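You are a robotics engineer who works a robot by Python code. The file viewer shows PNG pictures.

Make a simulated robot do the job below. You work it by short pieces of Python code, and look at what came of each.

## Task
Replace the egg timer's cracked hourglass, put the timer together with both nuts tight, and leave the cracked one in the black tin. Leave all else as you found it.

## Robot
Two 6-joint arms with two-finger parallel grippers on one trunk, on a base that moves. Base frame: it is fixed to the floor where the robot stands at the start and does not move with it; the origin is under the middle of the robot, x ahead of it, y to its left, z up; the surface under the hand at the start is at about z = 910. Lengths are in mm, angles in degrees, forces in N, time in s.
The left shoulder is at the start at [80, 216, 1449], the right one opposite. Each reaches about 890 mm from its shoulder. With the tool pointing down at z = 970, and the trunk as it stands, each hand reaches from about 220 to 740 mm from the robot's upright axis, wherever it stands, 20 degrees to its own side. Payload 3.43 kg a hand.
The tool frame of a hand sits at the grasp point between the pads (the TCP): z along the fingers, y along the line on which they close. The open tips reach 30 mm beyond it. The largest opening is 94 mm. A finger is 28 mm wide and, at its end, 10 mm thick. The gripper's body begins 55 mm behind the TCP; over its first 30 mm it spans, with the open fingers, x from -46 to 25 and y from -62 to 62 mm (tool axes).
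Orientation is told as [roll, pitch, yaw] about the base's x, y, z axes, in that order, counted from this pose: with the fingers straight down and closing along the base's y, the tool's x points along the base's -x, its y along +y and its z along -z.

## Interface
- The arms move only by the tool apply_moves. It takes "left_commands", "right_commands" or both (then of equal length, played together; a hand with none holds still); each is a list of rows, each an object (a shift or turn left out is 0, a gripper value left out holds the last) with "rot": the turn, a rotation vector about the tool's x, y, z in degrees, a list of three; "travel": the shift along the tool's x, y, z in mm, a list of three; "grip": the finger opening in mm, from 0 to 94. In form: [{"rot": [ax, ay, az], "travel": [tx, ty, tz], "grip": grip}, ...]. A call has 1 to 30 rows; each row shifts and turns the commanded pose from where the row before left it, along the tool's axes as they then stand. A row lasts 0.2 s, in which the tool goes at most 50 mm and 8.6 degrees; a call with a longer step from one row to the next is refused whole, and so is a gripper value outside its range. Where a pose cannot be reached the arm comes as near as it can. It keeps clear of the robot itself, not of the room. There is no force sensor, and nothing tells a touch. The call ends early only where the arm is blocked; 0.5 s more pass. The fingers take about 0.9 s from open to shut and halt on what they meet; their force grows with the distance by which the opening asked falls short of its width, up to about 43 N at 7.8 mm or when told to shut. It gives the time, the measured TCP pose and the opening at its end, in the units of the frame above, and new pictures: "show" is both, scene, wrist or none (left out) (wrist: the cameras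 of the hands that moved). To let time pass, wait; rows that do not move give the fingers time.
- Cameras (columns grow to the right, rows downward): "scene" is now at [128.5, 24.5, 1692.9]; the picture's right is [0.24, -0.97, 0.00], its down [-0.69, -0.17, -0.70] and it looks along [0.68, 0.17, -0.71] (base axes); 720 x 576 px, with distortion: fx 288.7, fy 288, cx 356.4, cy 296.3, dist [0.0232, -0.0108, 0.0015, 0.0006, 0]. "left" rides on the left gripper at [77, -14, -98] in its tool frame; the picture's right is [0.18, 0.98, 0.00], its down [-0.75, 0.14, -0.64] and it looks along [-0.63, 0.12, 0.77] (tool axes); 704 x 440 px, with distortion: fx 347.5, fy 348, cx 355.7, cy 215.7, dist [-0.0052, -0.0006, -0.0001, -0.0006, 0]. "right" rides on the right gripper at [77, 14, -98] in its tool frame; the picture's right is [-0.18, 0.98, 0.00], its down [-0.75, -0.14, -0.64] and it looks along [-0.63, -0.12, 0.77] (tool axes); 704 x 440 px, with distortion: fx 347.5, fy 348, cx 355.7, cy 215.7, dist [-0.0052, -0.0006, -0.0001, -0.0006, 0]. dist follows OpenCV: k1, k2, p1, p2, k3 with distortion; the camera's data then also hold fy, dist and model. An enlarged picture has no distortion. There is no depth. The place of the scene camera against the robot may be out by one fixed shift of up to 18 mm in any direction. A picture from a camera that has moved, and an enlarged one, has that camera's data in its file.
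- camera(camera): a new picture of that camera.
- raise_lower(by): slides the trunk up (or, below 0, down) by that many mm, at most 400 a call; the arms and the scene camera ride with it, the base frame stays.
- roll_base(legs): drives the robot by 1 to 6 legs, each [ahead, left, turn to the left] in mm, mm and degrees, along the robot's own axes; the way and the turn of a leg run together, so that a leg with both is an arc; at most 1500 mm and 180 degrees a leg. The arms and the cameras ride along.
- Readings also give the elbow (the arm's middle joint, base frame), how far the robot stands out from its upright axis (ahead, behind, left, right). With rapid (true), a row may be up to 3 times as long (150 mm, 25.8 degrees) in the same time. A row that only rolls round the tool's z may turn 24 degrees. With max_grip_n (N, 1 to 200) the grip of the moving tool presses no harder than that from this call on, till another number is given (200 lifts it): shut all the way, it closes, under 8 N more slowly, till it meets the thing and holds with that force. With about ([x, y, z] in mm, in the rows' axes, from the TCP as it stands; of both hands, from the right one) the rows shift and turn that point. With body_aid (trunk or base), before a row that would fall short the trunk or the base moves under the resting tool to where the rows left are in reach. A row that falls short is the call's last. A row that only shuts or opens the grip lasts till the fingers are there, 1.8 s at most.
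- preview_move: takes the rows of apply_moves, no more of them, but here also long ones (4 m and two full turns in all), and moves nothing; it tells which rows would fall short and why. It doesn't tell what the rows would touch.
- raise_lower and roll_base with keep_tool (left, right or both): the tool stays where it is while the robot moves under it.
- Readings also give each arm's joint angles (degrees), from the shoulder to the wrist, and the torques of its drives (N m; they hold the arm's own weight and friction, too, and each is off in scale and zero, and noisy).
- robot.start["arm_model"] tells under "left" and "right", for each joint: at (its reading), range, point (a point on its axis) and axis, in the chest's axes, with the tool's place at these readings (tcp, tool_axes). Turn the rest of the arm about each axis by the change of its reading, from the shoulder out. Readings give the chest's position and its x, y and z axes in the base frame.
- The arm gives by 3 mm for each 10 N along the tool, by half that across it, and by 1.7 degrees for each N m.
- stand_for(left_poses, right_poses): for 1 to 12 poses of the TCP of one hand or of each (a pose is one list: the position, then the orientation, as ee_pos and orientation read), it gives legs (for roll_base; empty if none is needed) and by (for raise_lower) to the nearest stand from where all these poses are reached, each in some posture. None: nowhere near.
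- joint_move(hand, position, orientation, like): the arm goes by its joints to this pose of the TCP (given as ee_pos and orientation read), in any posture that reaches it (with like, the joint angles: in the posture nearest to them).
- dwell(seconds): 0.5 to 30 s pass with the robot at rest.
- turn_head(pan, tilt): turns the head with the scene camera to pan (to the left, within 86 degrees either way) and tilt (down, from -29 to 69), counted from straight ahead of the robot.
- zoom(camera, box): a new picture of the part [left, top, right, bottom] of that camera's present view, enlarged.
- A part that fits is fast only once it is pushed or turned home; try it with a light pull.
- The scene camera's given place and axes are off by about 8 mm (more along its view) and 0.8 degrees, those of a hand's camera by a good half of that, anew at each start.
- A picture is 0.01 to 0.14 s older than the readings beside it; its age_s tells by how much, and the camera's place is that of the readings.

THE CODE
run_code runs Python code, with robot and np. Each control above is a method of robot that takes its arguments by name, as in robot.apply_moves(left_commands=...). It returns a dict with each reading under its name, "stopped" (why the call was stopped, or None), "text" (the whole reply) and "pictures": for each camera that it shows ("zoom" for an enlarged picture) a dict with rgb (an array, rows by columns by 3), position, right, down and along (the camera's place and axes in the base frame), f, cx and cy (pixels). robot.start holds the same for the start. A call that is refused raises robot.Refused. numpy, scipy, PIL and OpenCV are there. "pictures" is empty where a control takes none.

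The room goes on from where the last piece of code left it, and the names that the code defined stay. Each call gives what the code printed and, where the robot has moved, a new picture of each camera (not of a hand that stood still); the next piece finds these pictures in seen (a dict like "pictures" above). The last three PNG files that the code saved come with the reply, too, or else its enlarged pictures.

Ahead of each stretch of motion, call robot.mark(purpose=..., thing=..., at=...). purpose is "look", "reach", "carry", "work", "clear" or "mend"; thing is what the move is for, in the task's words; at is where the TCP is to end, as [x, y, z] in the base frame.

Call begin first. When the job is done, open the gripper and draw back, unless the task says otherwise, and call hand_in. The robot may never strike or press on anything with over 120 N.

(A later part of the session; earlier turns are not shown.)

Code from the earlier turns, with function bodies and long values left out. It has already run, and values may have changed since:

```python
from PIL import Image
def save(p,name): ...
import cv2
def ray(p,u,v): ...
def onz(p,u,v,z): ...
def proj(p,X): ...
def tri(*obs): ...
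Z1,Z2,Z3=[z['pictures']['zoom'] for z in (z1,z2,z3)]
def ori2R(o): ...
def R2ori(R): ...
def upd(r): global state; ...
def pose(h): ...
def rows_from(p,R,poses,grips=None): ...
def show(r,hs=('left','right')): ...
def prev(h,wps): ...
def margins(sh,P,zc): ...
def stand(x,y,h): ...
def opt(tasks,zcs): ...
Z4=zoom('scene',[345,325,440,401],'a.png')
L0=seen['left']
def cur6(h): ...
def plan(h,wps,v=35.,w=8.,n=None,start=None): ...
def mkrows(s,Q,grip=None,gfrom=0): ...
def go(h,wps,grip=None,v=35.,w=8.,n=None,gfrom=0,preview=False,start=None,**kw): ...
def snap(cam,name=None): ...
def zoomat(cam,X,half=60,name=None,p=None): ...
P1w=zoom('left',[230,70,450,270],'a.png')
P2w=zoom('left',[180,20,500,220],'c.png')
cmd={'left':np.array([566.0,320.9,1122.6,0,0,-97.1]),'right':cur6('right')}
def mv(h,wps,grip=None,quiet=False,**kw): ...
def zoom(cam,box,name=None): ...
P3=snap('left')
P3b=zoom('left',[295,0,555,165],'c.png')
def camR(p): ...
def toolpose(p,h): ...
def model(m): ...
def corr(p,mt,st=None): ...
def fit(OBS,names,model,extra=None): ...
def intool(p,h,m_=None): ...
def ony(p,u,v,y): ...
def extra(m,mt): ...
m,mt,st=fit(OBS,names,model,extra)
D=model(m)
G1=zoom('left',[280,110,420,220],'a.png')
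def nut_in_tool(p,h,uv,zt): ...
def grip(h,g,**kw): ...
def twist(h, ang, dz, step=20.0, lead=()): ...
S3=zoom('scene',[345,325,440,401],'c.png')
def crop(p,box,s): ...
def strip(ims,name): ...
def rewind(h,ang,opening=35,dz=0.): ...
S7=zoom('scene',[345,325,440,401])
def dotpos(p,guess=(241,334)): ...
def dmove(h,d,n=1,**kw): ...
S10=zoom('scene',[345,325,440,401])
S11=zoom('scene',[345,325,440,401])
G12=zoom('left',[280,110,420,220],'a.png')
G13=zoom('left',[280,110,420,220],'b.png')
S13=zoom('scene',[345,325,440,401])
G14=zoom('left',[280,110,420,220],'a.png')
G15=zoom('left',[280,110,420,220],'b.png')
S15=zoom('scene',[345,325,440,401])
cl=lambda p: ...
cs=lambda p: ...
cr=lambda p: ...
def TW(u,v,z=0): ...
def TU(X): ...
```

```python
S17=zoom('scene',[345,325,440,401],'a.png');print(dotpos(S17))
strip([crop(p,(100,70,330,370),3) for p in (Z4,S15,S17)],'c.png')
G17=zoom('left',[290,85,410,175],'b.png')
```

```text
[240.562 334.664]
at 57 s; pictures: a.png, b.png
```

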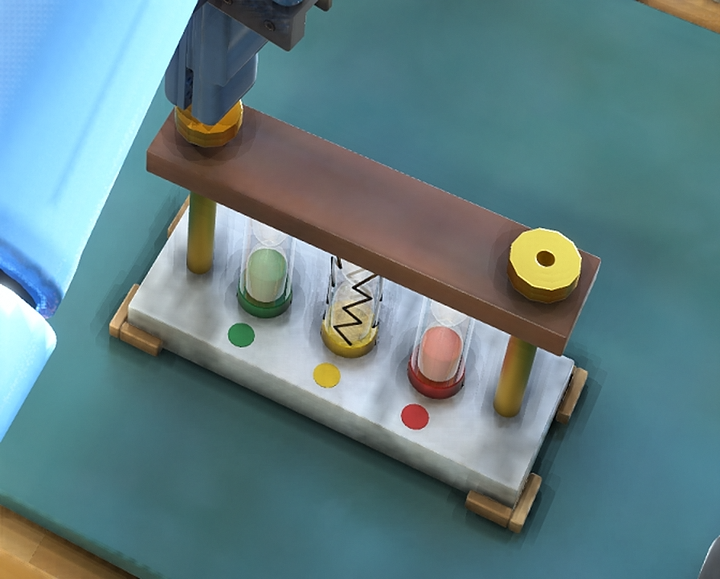

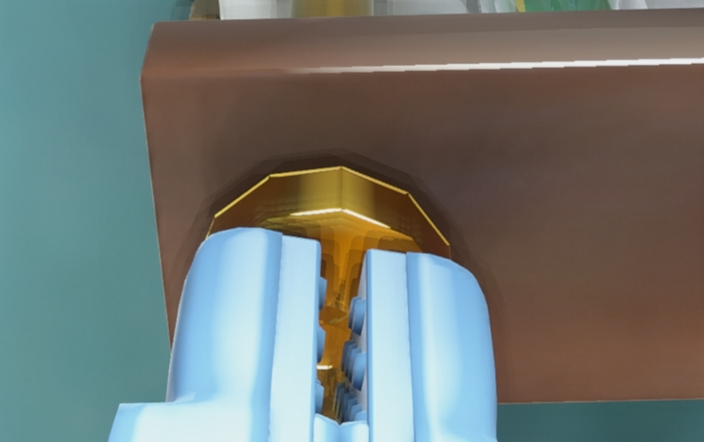

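View /workdir/runs/start0/c.png

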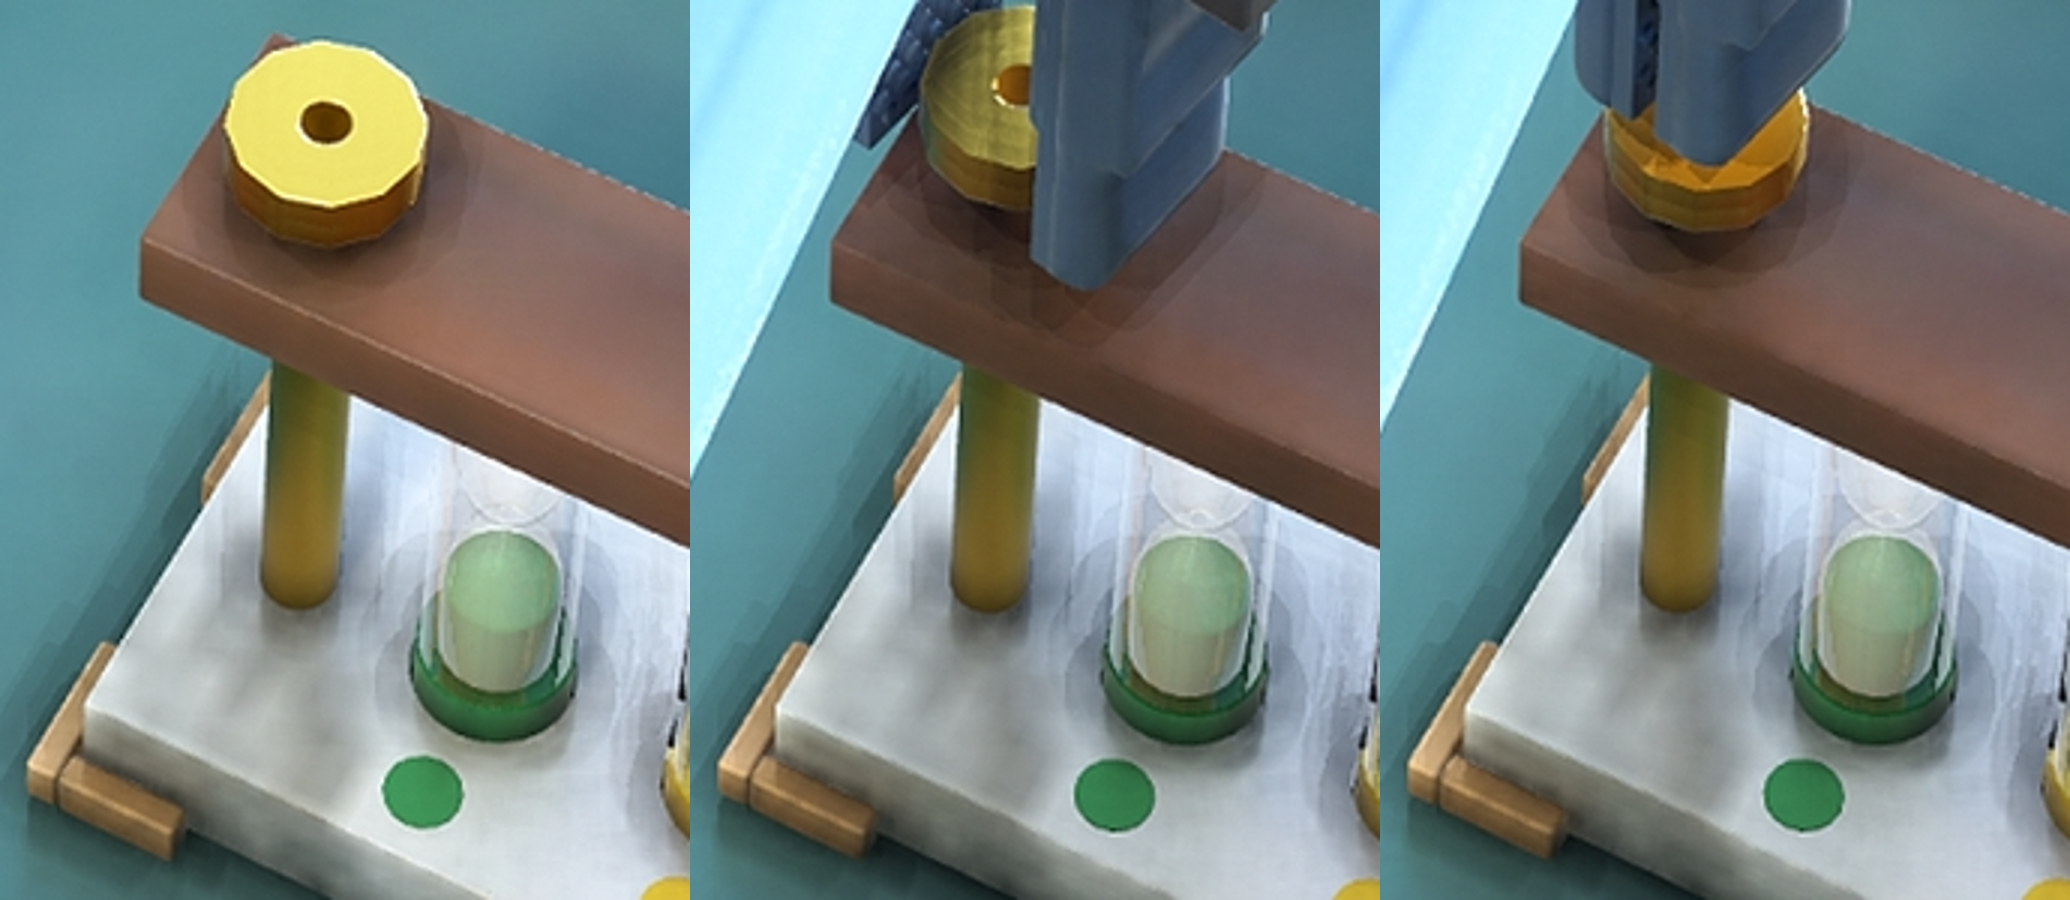

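```python
q=intool(G1,'left',mt['left']);T=onz(q,304,149,21.3);print(T,[onz(q,308,103,z) for z in (30,31,32,33,34)])
robot.mark(purpose='mend',thing='left nut',at=[578,312,1071])
rows=[{'grip':36.}]+[{'rot':[0,0,22.]} for _ in range(10)]+[{'rot':[0,0,8.],'travel':[0,0,4.5]} for _ in range(5)]+[{'rot':[0,0,10.]}]
r=upd(robot.apply_moves(left_commands=rows));cmd['left'][5]-=270;cmd['left'][2]-=22.5;show(r,('left',));print(cmd['left'],cur6('left')-cmd['left'])
G18=zoom('left',[280,110,420,220],'a.png');S18=zoom('scene',[355,325,395,357],'c.png')
print('expected',proj(intool(G18,'left',mt['left']),[0,0,17]))
```

```text
[12.677 -3.988 21.3  ] [array([13.237, -3.888, 30.   ]), array([12.728, -3.839, 31.   ]), array([12.219, -3.79 , 32.   ]), array([11.71 , -3.741, 33.   ]), array([11.202, -3.692, 34.   ])]
t 61.8 stopped None
left [578.4, 313.1, 1070.3] [-0.5, 0.1, -79.9] grip 36.0 
  q [-12.1, 37.9, 0.0, 64.9, -0.2, -103.2, -104.2] 
  tq [0.22, 14.85, -0.5, 6.92, 0.0, -0.11, 0.06]
chest [123.1, -143.0, 1504.7]
[ 577.3  311.4 1070.     0.     0.   -80. ] [ 1.1  1.7  0.3 -0.5  0.1  0.1]
expected [323.87  284.332]
at 62 s; pictures: scene, left, a.png, c.png
```

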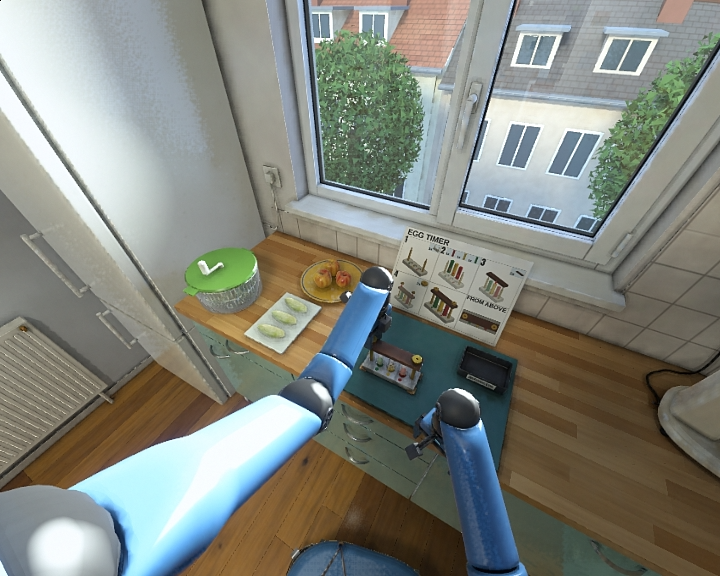

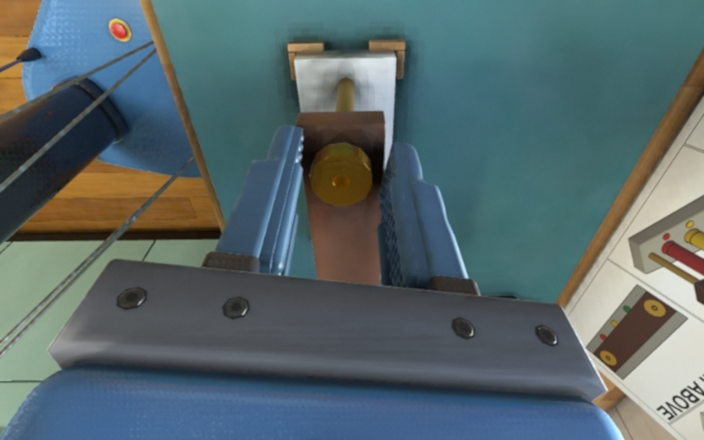

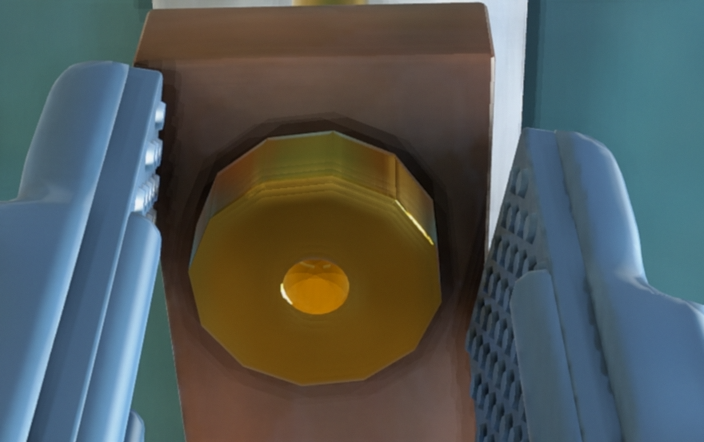

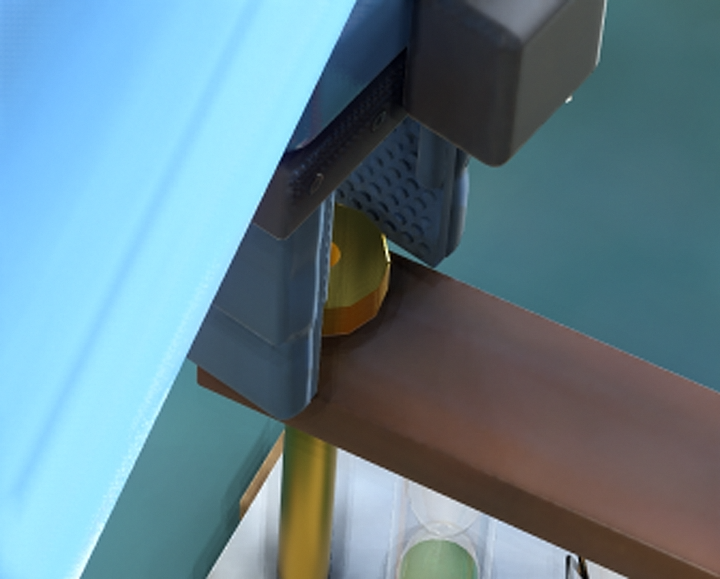

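```python
dmove('left',[-0.6,-0.1,0])
grip('left',0,max_grip_n=25)
G19=zoom('left',[280,110,420,220],'a.png')
twist('left',100,2.1,step=20)
dmove('left',[0,0,3],n=2)
G20=zoom('left',[280,110,420,220],'b.png');S20=zoom('scene',[355,325,395,357],'c.png')
```

```text
t 62.3 stopped None
left [578.4, 311.2, 1071.2] [-0.4, 0.1, -79.7] grip 36.0 
  q [-12.1, 37.7, 0.0, 65.1, -0.2, -103.2, -104.0] 
  tq [0.1, 14.38, -0.23, 7.47, 0.06, -0.04, 0.0]
chest [123.1, -143.0, 1504.7]
  meas-cmd [ 1.7 -0.1  1.2 -0.4  0.1  0.3]
t 63.5 stopped None
left [578.2, 311.5, 1070.5] [-0.3, -0.2, -79.7] grip 23.9 
  q [-12.0, 37.7, 0.0, 65.3, 0.1, -103.3, -104.0] 
  tq [0.12, 14.98, -0.34, 6.7, -0.03, 0.22, 0.02]
chest [123.0, -143.1, 1504.7]
t 65.7 stopped None
left [578.0, 312.8, 1072.2] [-0.4, 0.2, 20.3] grip 23.3 
  q [-11.9, 37.6, 0.0, 65.8, 0.4, -103.6, -4.0] 
  tq [1.75, 14.67, -0.13, 6.73, -0.14, -0.26, -0.03]
chest [125.3, -142.9, 1505.1]
  meas-cmd [ 1.3  1.5  0.1 -0.4  0.2  0.3]
t 66.2 stopped None
left [578.1, 312.9, 1072.2] [-0.4, 0.3, 20.2] grip 23.3 
  q [-11.9, 37.7, 0.0, 65.6, 0.3, -103.6, -4.0] 
  tq [1.37, 17.1, -0.34, 8.6, -0.16, -0.16, -0.08]
chest [125.2, -142.8, 1505.0]
  meas-cmd [ 1.4  1.6 -2.9 -0.4  0.3  0.2]
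at 66 s; pictures: scene, left, a.png, b.png, c.png
```

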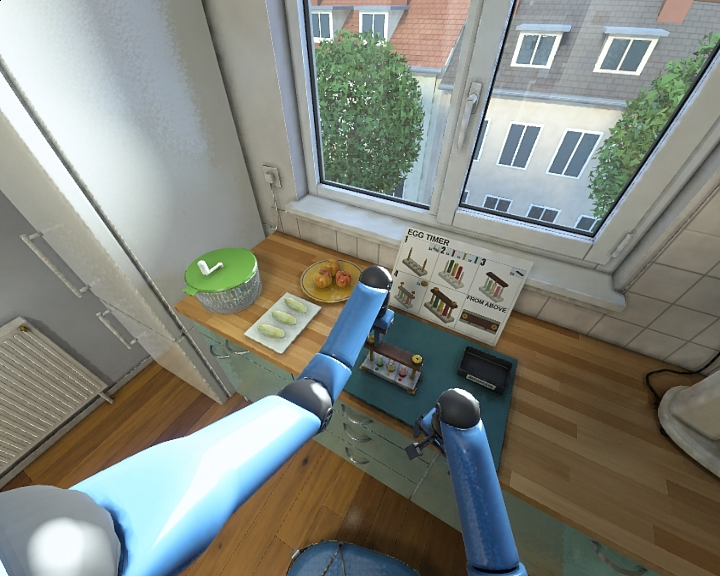

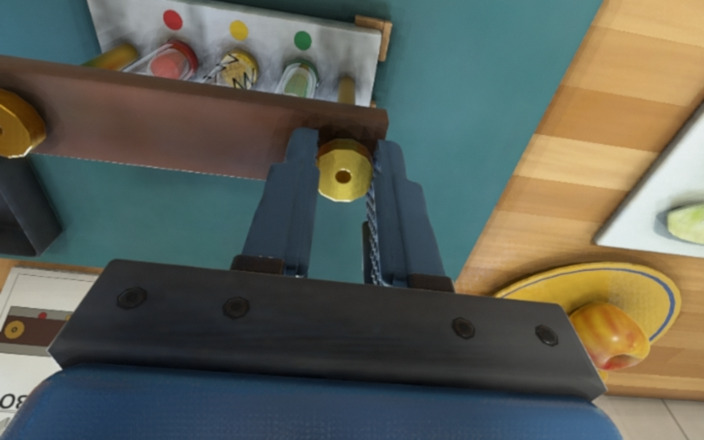

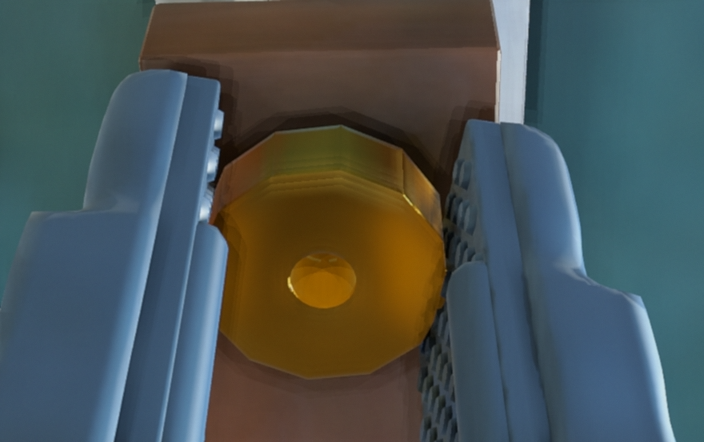

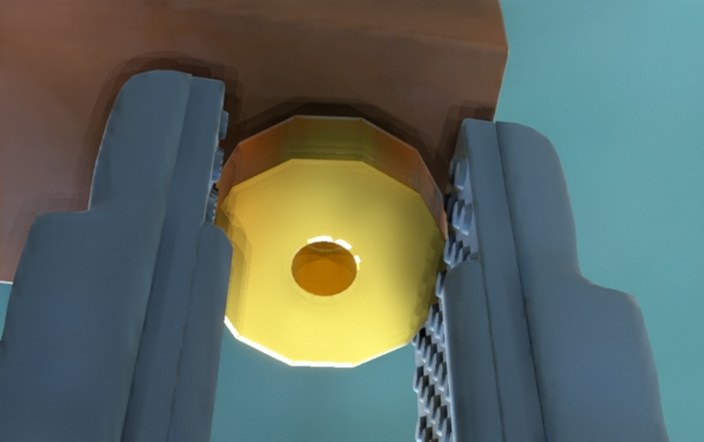

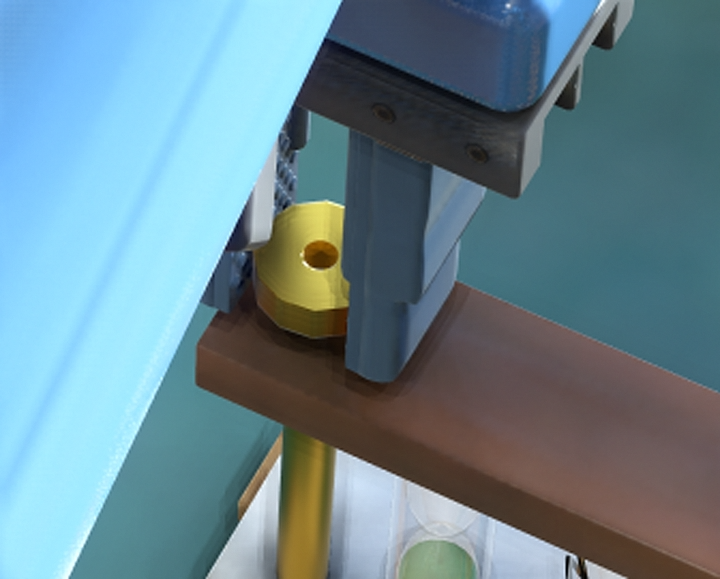

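```python
S21=zoom('scene',[345,325,440,401])
from PIL import ImageDraw
def gridcrop(p,box,s,step=10):
    im=crop(p,box,s);d=ImageDraw.Draw(im)
    for y in range(box[1]//step*step+step,box[3],step): d.line([(0,(y-box[1])*s),(12,(y-box[1])*s)],fill=(255,0,0));d.text((13,(y-box[1])*s-5),str(y),fill=(255,255,255))
    return im
ims=[gridcrop(p,(140,65,255,185),4) for p in (Z4,S3,S7,S10,S13,S15,S17,S21)]
o=Image.new('RGB',(460*4,960))
for i,im in enumerate(ims): o.paste(im,(460*(i%4),480*(i//4)))
o.save('a.png')
def match(p,q,box,rad=14):
    t=p['rgb'][box[1]:box[3],box[0]:box[2]];s=q['rgb'][box[1]-rad:box[3]+rad,box[0]-rad:box[2]+rad]
    f=lambda a:cv2.resize(a,None,fx=4,fy=4,interpolation=cv2.INTER_CUBIC)
    r=cv2.matchTemplate(f(s),f(t),cv2.TM_CCOEFF_NORMED);_,mx,_,l=cv2.minMaxLoc(r);return np.array(l)/4-rad,round(mx,2)
for n,p in zip('Z4 S3 S7 S10 S13 S15 S17 S21'.split(),(Z4,S3,S7,S10,S13,S15,S17,S21)):
    print(n,'block',match(Z4,p,(105,315,135,350)),'plate',match(Z4,p,(140,140,165,180)),'nut',match(S13,p,(174,115,208,152)))
```

```text
Z4 block (array([0., 0.]), 1.0) plate (array([0., 0.]), 1.0) nut (array([-0.25,  6.75]), 0.84)
S3 block (array([0.25, 0.  ]), 0.99) plate (array([ 1.25, -1.5 ]), 0.81) nut (array([0.5 , 3.25]), 0.98)
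S7 block (array([ 1.  , -0.25]), 0.97) plate (array([ 0.75, -0.25]), 0.84) nut (array([0.  , 2.75]), 0.98)
S10 block (array([0.5 , 0.25]), 0.98) plate (array([ 3.  , -2.25]), 0.85) nut (array([ 2.25, -0.75]), 0.98)
S13 block (array([0.5 , 0.25]), 0.99) plate (array([0.75, 0.  ]), 0.84) nut (array([0., 0.]), 1.0)
S15 block (array([0.5, 0. ]), 0.98) plate (array([0.5, 1.5]), 0.92) nut (array([ 1.25, -6.  ]), 0.97)
S17 block (array([0.25, 0.  ]), 0.98) plate (array([0.  , 1.25]), 0.98) nut (array([0., 2.]), 0.73)
S21 block (array([-0.5 ,  0.25]), 0.98) plate (array([-0.5 ,  2.25]), 0.84) nut (array([-0.5 ,  2.25]), 0.94)
at 66 s; pictures: a.png
```

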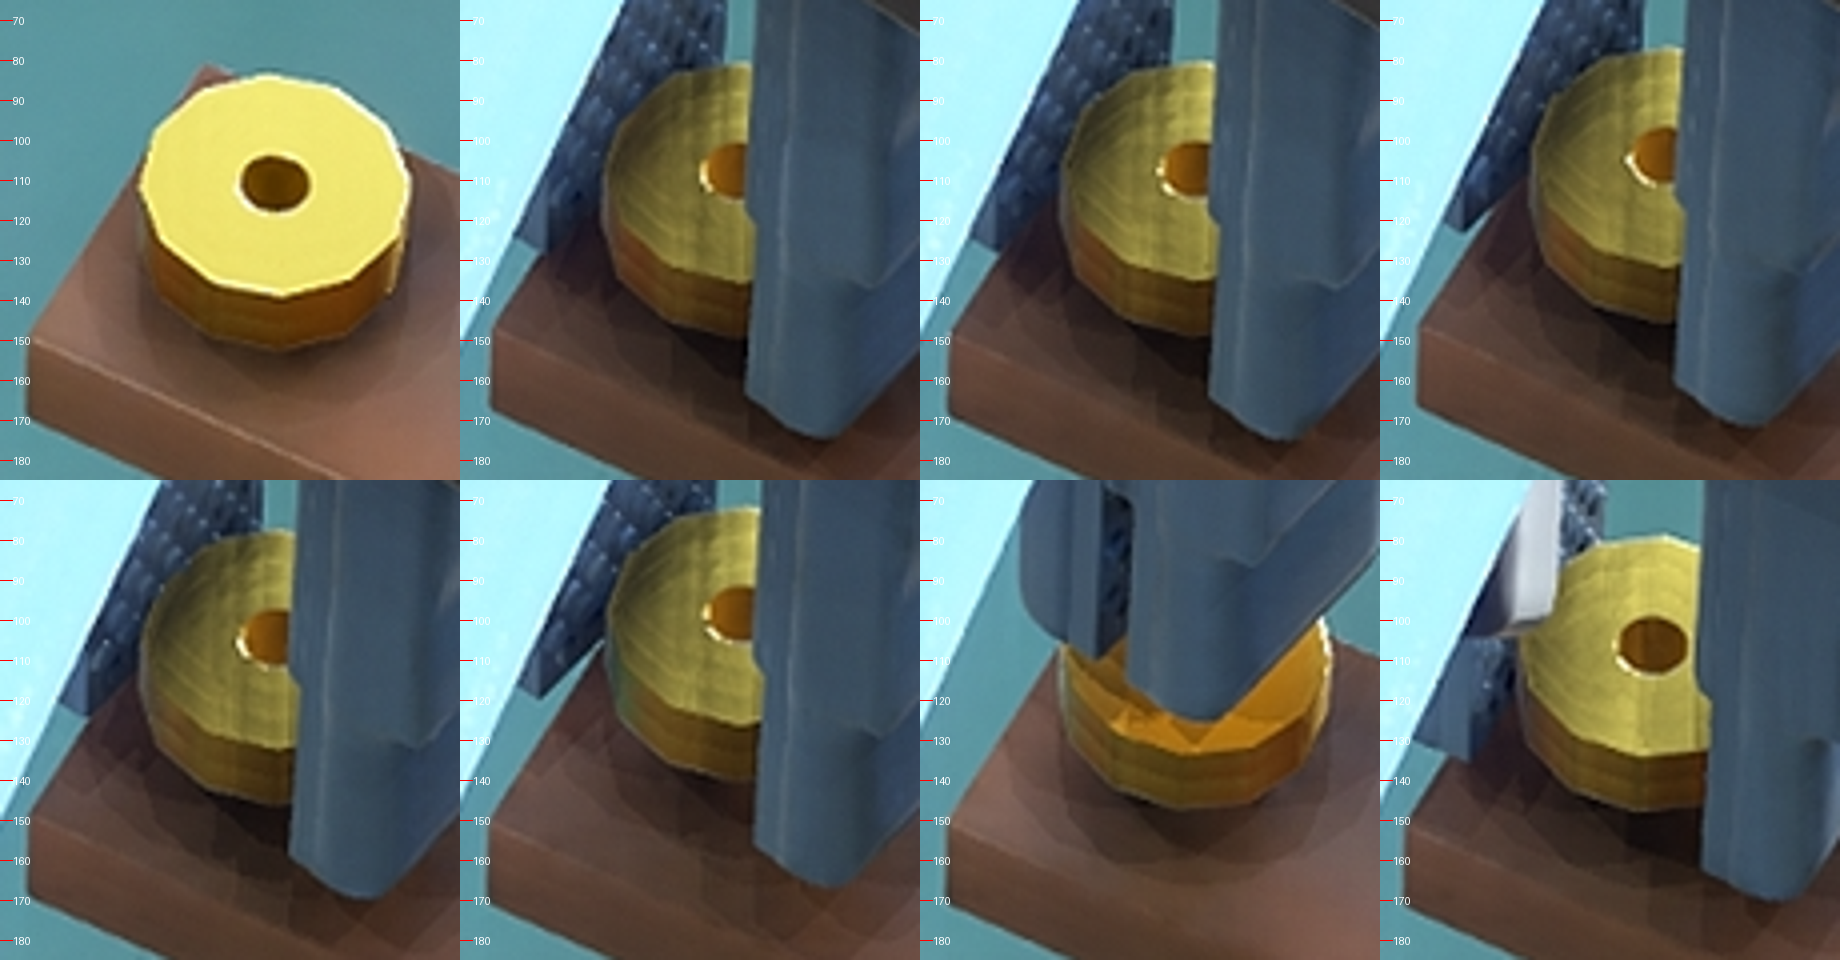

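```python
dmove('left',[0,0,-3],n=1)
grip('left',0,max_grip_n=200)
G21=zoom('left',[280,110,420,220],'a.png')
twist('left',45,0,step=15)
G22=zoom('left',[280,110,420,220],'b.png');S22=zoom('scene',[345,325,440,401],'c.png')
```

```text
t 66.9 stopped None
left [577.7, 313.2, 1072.2] [-0.3, 0.4, 20.3] grip 23.3 
  q [-11.9, 37.7, 0.0, 65.4, 0.3, -103.5, -4.1] 
  tq [0.61, 14.79, -0.51, 7.19, 0.1, -0.07, 0.06]
chest [123.6, -142.9, 1505.2]
  meas-cmd [ 1.   1.9  0.1 -0.3  0.4  0.3]
t 67.6 stopped None
left [578.0, 313.2, 1072.2] [-0.3, 0.4, 20.3] grip 23.1 
  q [-11.9, 37.8, 0.0, 65.2, 0.3, -103.4, -4.1] 
  tq [0.18, 14.13, -0.56, 6.92, 0.05, 0.0, -0.01]
chest [123.3, -143.2, 1505.2]
t 68.7 stopped None
left [577.1, 311.8, 1072.5] [0.2, 0.3, 65.6] grip 22.8 
  q [-12.0, 37.8, 0.0, 65.3, 0.1, -103.4, 41.2] 
  tq [0.81, 14.44, -0.53, 6.66, 0.17, -0.01, -0.02]
chest [123.2, -143.3, 1505.2]
  meas-cmd [0.4 0.5 0.4 0.2 0.3 0.6]
at 69 s; pictures: scene, left, a.png, b.png, c.png
```

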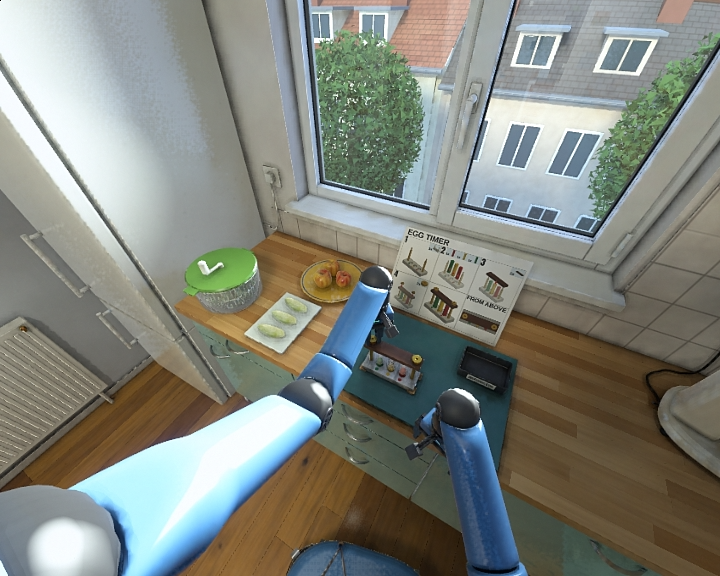

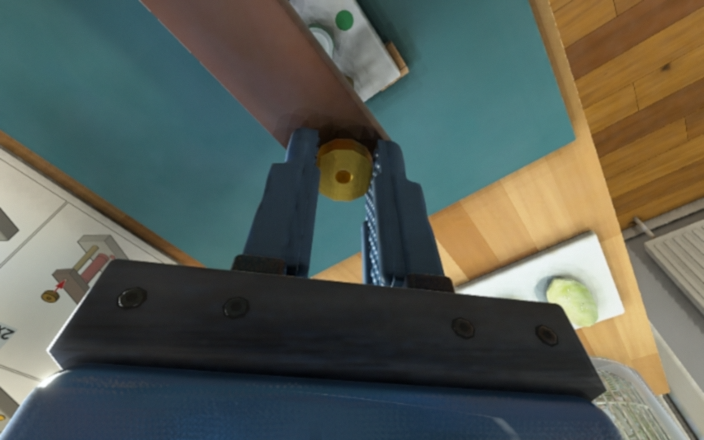

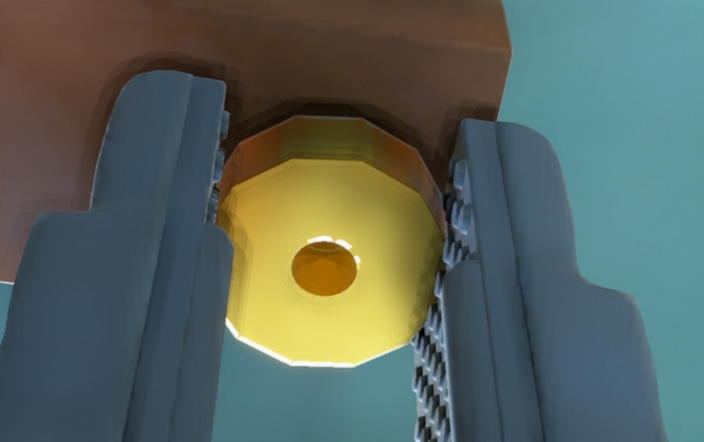

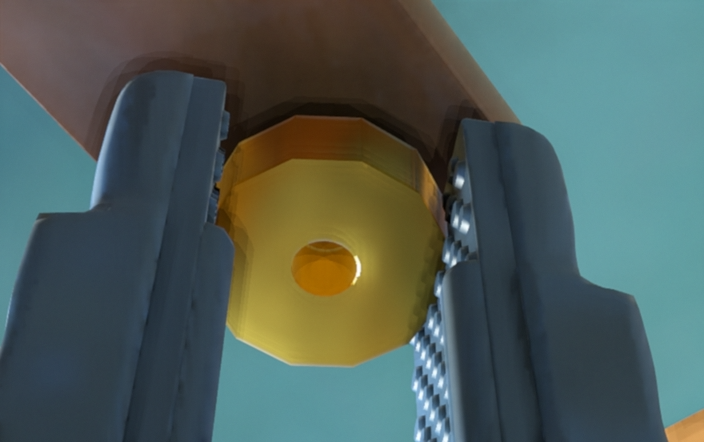

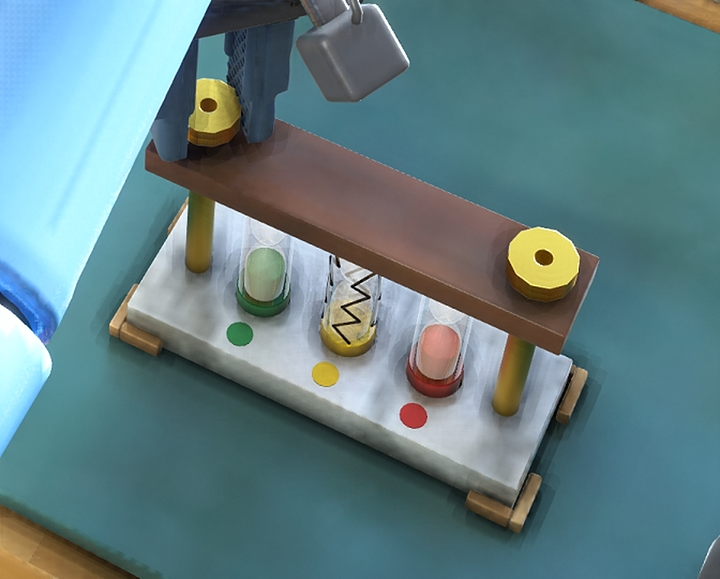

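```python
robot.mark(purpose='work',thing='left nut',at=[578,312,1075])
twist('left',125,2.8,step=20)
G23=zoom('left',[280,110,420,220],'b.png');S23=zoom('scene',[345,325,440,401])
def rise(p):
    a_=match(Z4,p,(140,140,165,180));b_=match(S13,p,(174,115,208,152),24);print('plate',a_,'nut',b_,'rise',(6.75-(b_[0][1]-a_[0][1]))/1.5)
rise(S23)
strip([gridcrop(p,(140,65,255,185),4) for p in (S13,S15,S23)],'a.png')
```

```text
t 70.9 stopped None
left [577.7, 312.1, 1074.5] [0.0, -0.3, -169.4] grip 22.8 
  q [-12.1, 37.8, 0.0, 65.8, -0.1, -103.9, 166.3] 
  tq [0.25, 15.07, -0.48, 7.22, -0.08, -0.06, -0.05]
chest [123.4, -142.8, 1505.2]
  meas-cmd [ 1.   0.8 -0.4  0.  -0.3  0.6]
plate (array([-1.25,  1.  ]), 0.82) nut (array([ 2.  , -5.25]), 0.96) rise 8.666666666666666
at 71 s; pictures: scene, left, b.png, a.png
```

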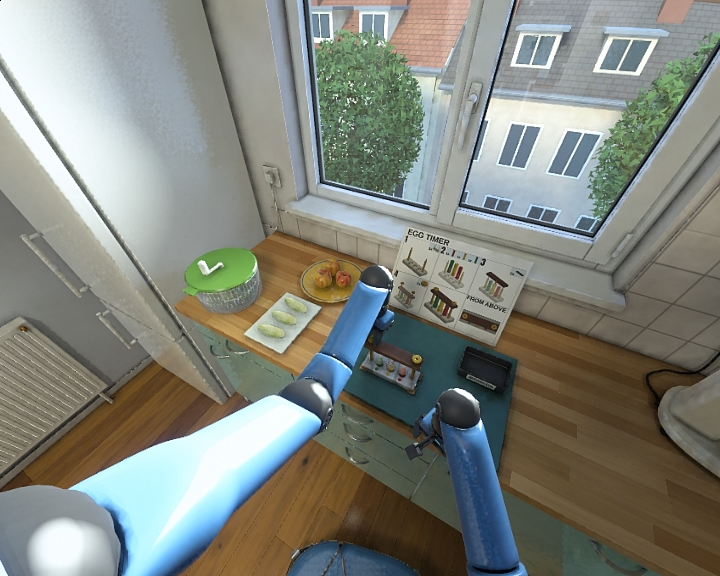

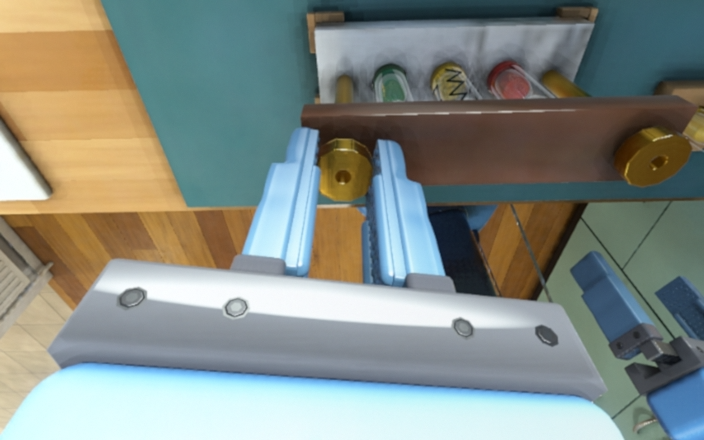

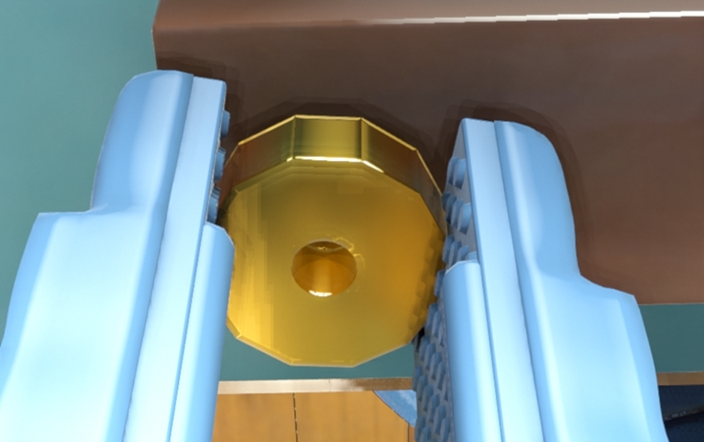

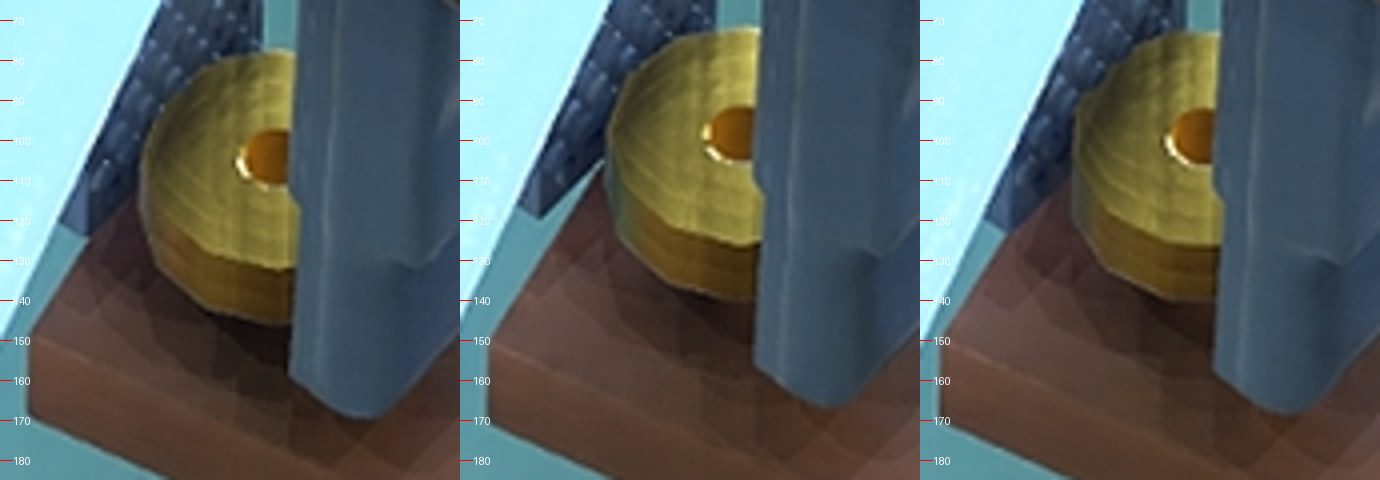

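```python
robot.mark(purpose='carry',thing='left nut',at=[484,363,950])
dmove('left',[0,0,4],n=4,max_grip_n=20)
G24=zoom('left',[280,110,420,220],'b.png');S24=zoom('scene',[345,325,440,401]);rise(S24)
strip([gridcrop(p,(140,55,255,185),4) for p in (S23,S24)],'a.png')
```

```text
t 71.9 stopped None
left [576.1, 311.4, 1078.0] [0.0, -0.3, -169.4] grip 23.4 
  q [-12.1, 37.9, 0.0, 66.4, -0.1, -104.6, 166.3] 
  tq [0.39, 15.53, -0.71, 6.9, 0.05, -0.01, -0.02]
chest [123.5, -143.1, 1505.2]
  meas-cmd [-0.6  0.1 -0.9  0.  -0.3  0.6]
plate (array([-1.,  1.]), 0.85) nut (array([ 2.5 , -9.75]), 0.88) rise 11.666666666666666
at 72 s; pictures: scene, left, b.png, a.png
```

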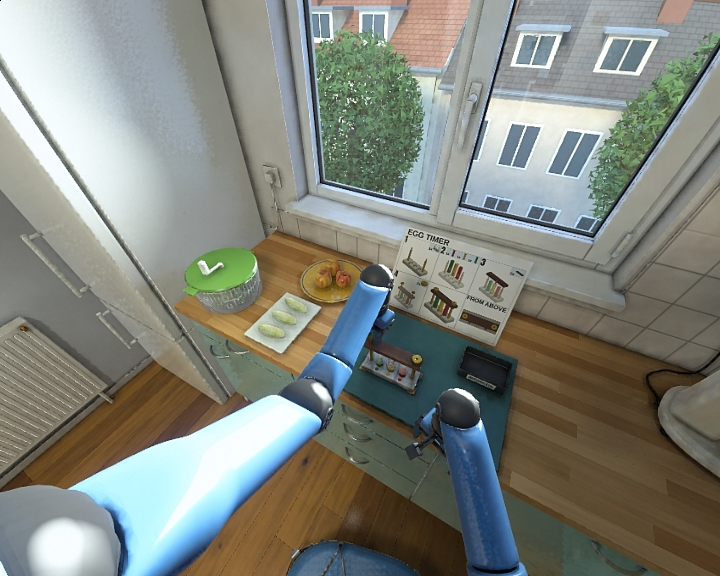

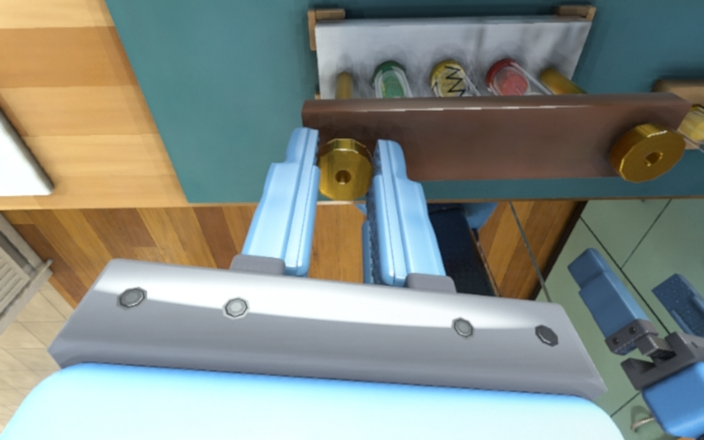

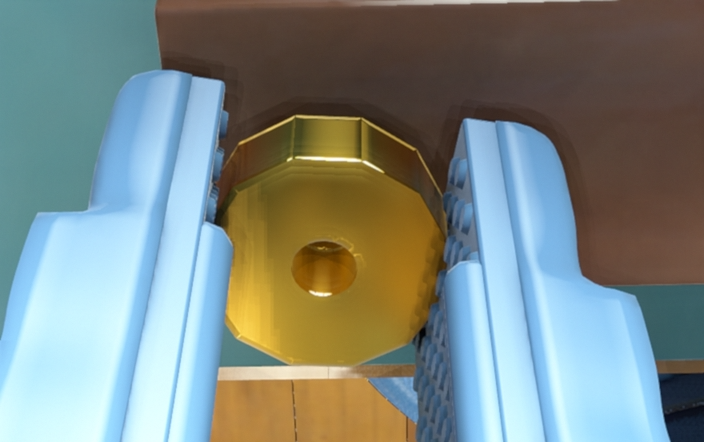

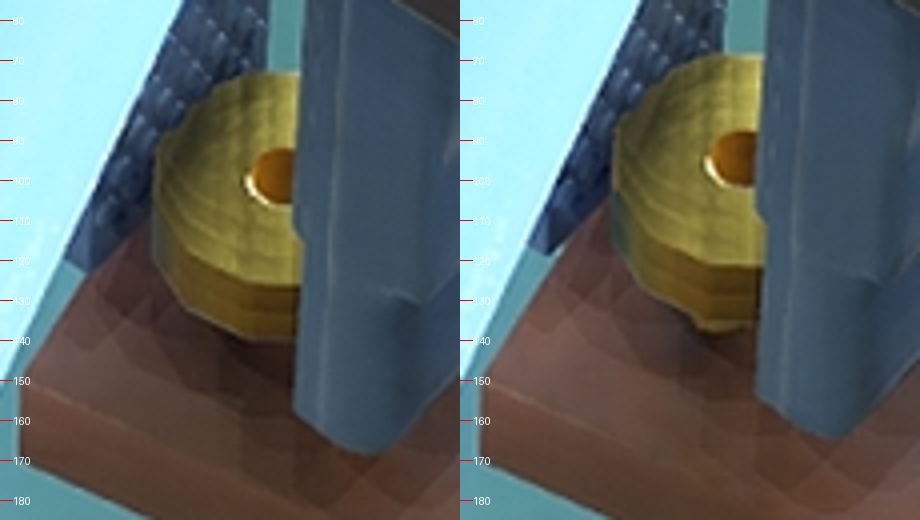

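```python
c0=cmd['left'].copy()
mv('left',[[c0[0],c0[1],c0[2]+6,0,0,190],[c0[0]-3,c0[1]+3,1095,0,0,190]],n=6)
G25=zoom('left',[270,60,430,220],'b.png');S25=zoom('scene',[355,325,395,357],'a.png')
```

```text
t 73.3 stopped None
left [575.5, 315.1, 1094.8] [0.0, -0.3, -169.5] grip 23.4 
  q [-11.7, 38.0, 0.0, 69.0, -0.1, -107.2, 165.9] 
  tq [0.78, 14.67, -0.47, 6.49, 0.05, -0.11, -0.08]
chest [123.5, -143.1, 1505.2]
  meas-cmd [ 1.8  0.8 -0.2  0.  -0.3  0.5]
at 73 s; pictures: scene, left, b.png, a.png
```

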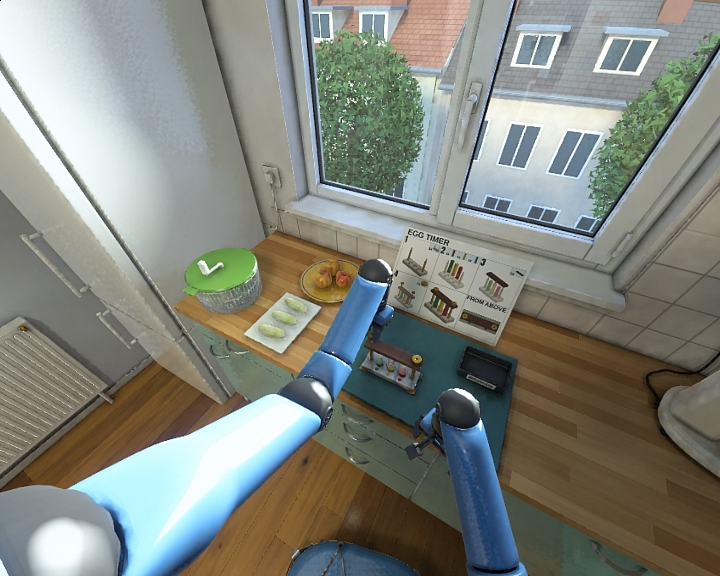

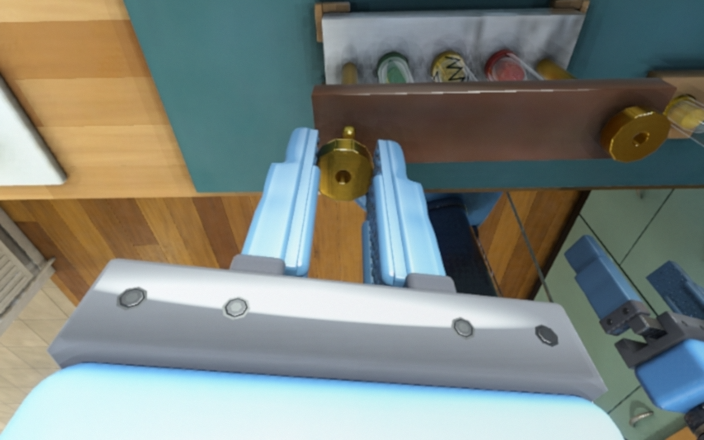

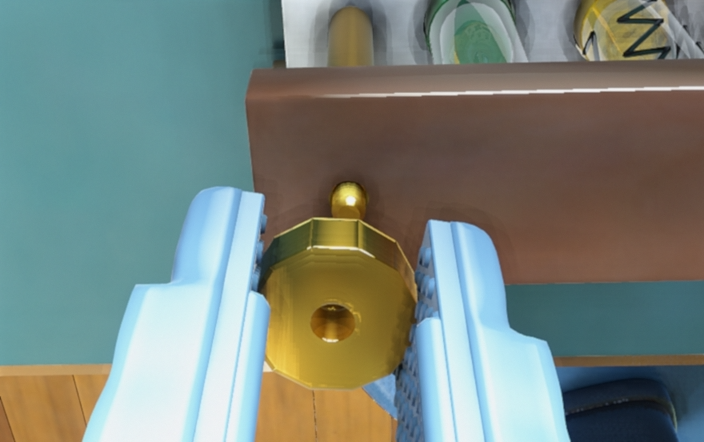

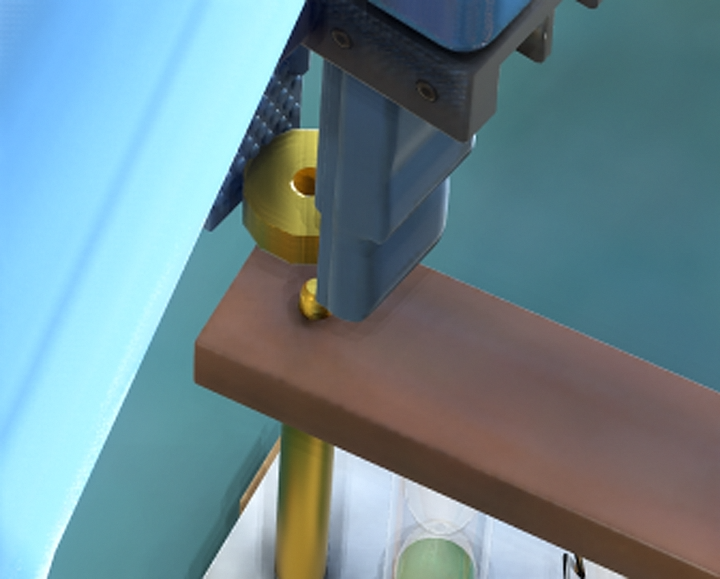

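```python
spotL=TW(-70,150)
mv('left',[[535,347,1088,0,0,135],[495,361,1030,0,0,70],[spotL[0],spotL[1],962,0,0,21]],w=8.3)
G26=zoom('left',[260,100,430,220],'b.png');F26=snap('left')
S26=zoomat('scene',[spotL[0],spotL[1],930],30,'a.png')
```

```text
t 78.1 stopped None
left [484.7, 363.7, 963.4] [0.0, 0.5, 21.4] grip 23.4 
  q [-2.5, 26.4, 0.0, 65.2, -0.1, -92.0, -12.4] 
  tq [1.12, 12.96, -0.22, 6.46, 0.1, -0.07, 0.05]
chest [123.4, -143.2, 1505.2]
  meas-cmd [0.343 0.639 1.4   0.    0.5   0.4  ]
at 78 s; pictures: scene, left, b.png, a.png
```

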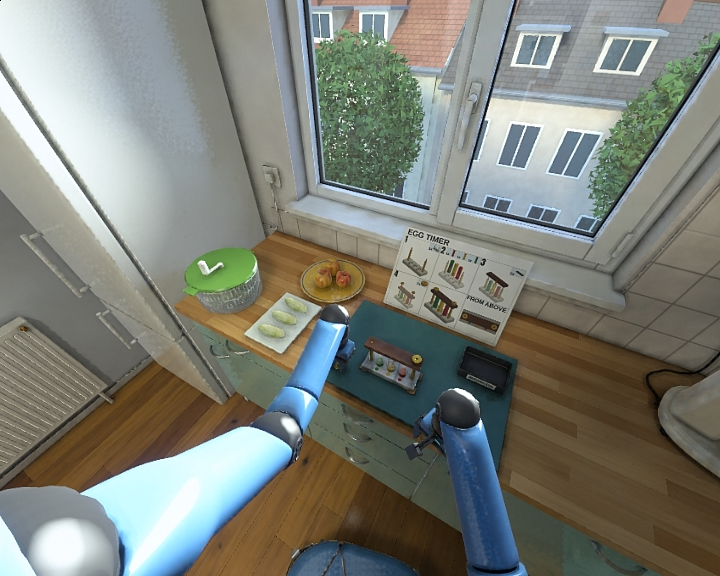

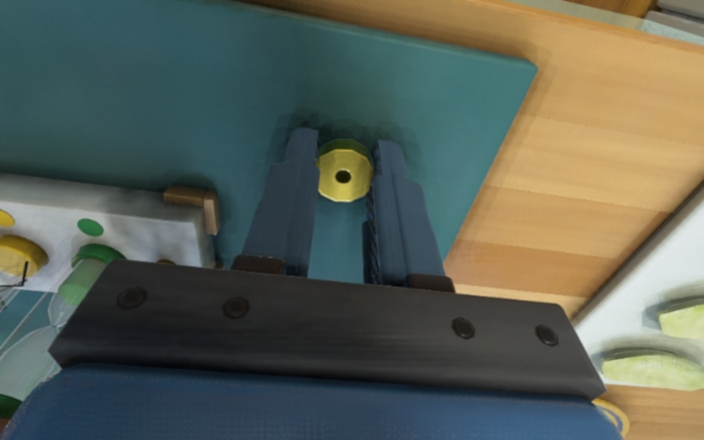

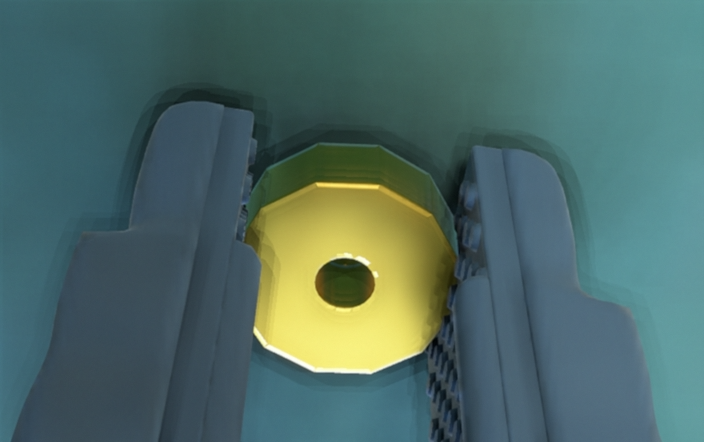

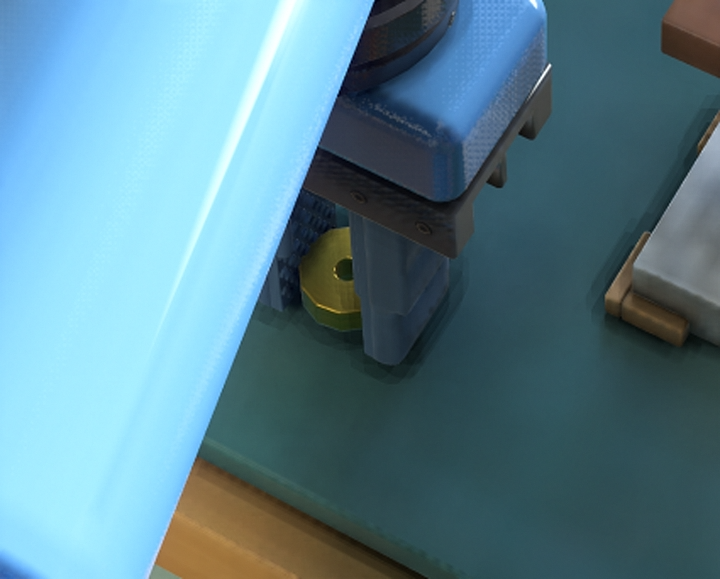

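```python
K1=zoom('left',[140,160,257,260],'a.png');K2=zoom('left',[470,30,587,110],'b.png');K3=zoom('left',[0,170,130,290],'c.png')
print('mat corner',tri((cl(F26),537,68),(cl(P3),128,98),(cl(L0),281,9)))
print('green',tri((cl(F26),90.5,227),(cl(P1w),278.5,174)), D['g'])
```

```text
mat corner (array([412.174, 412.062, 919.505]), [1.25, 0.91, 1.08])
green (array([568.651, 276.873, 943.965]), [0.43, 0.43]) [569.826 276.094 941.859]
at 78 s; pictures: a.png, b.png, c.png
```

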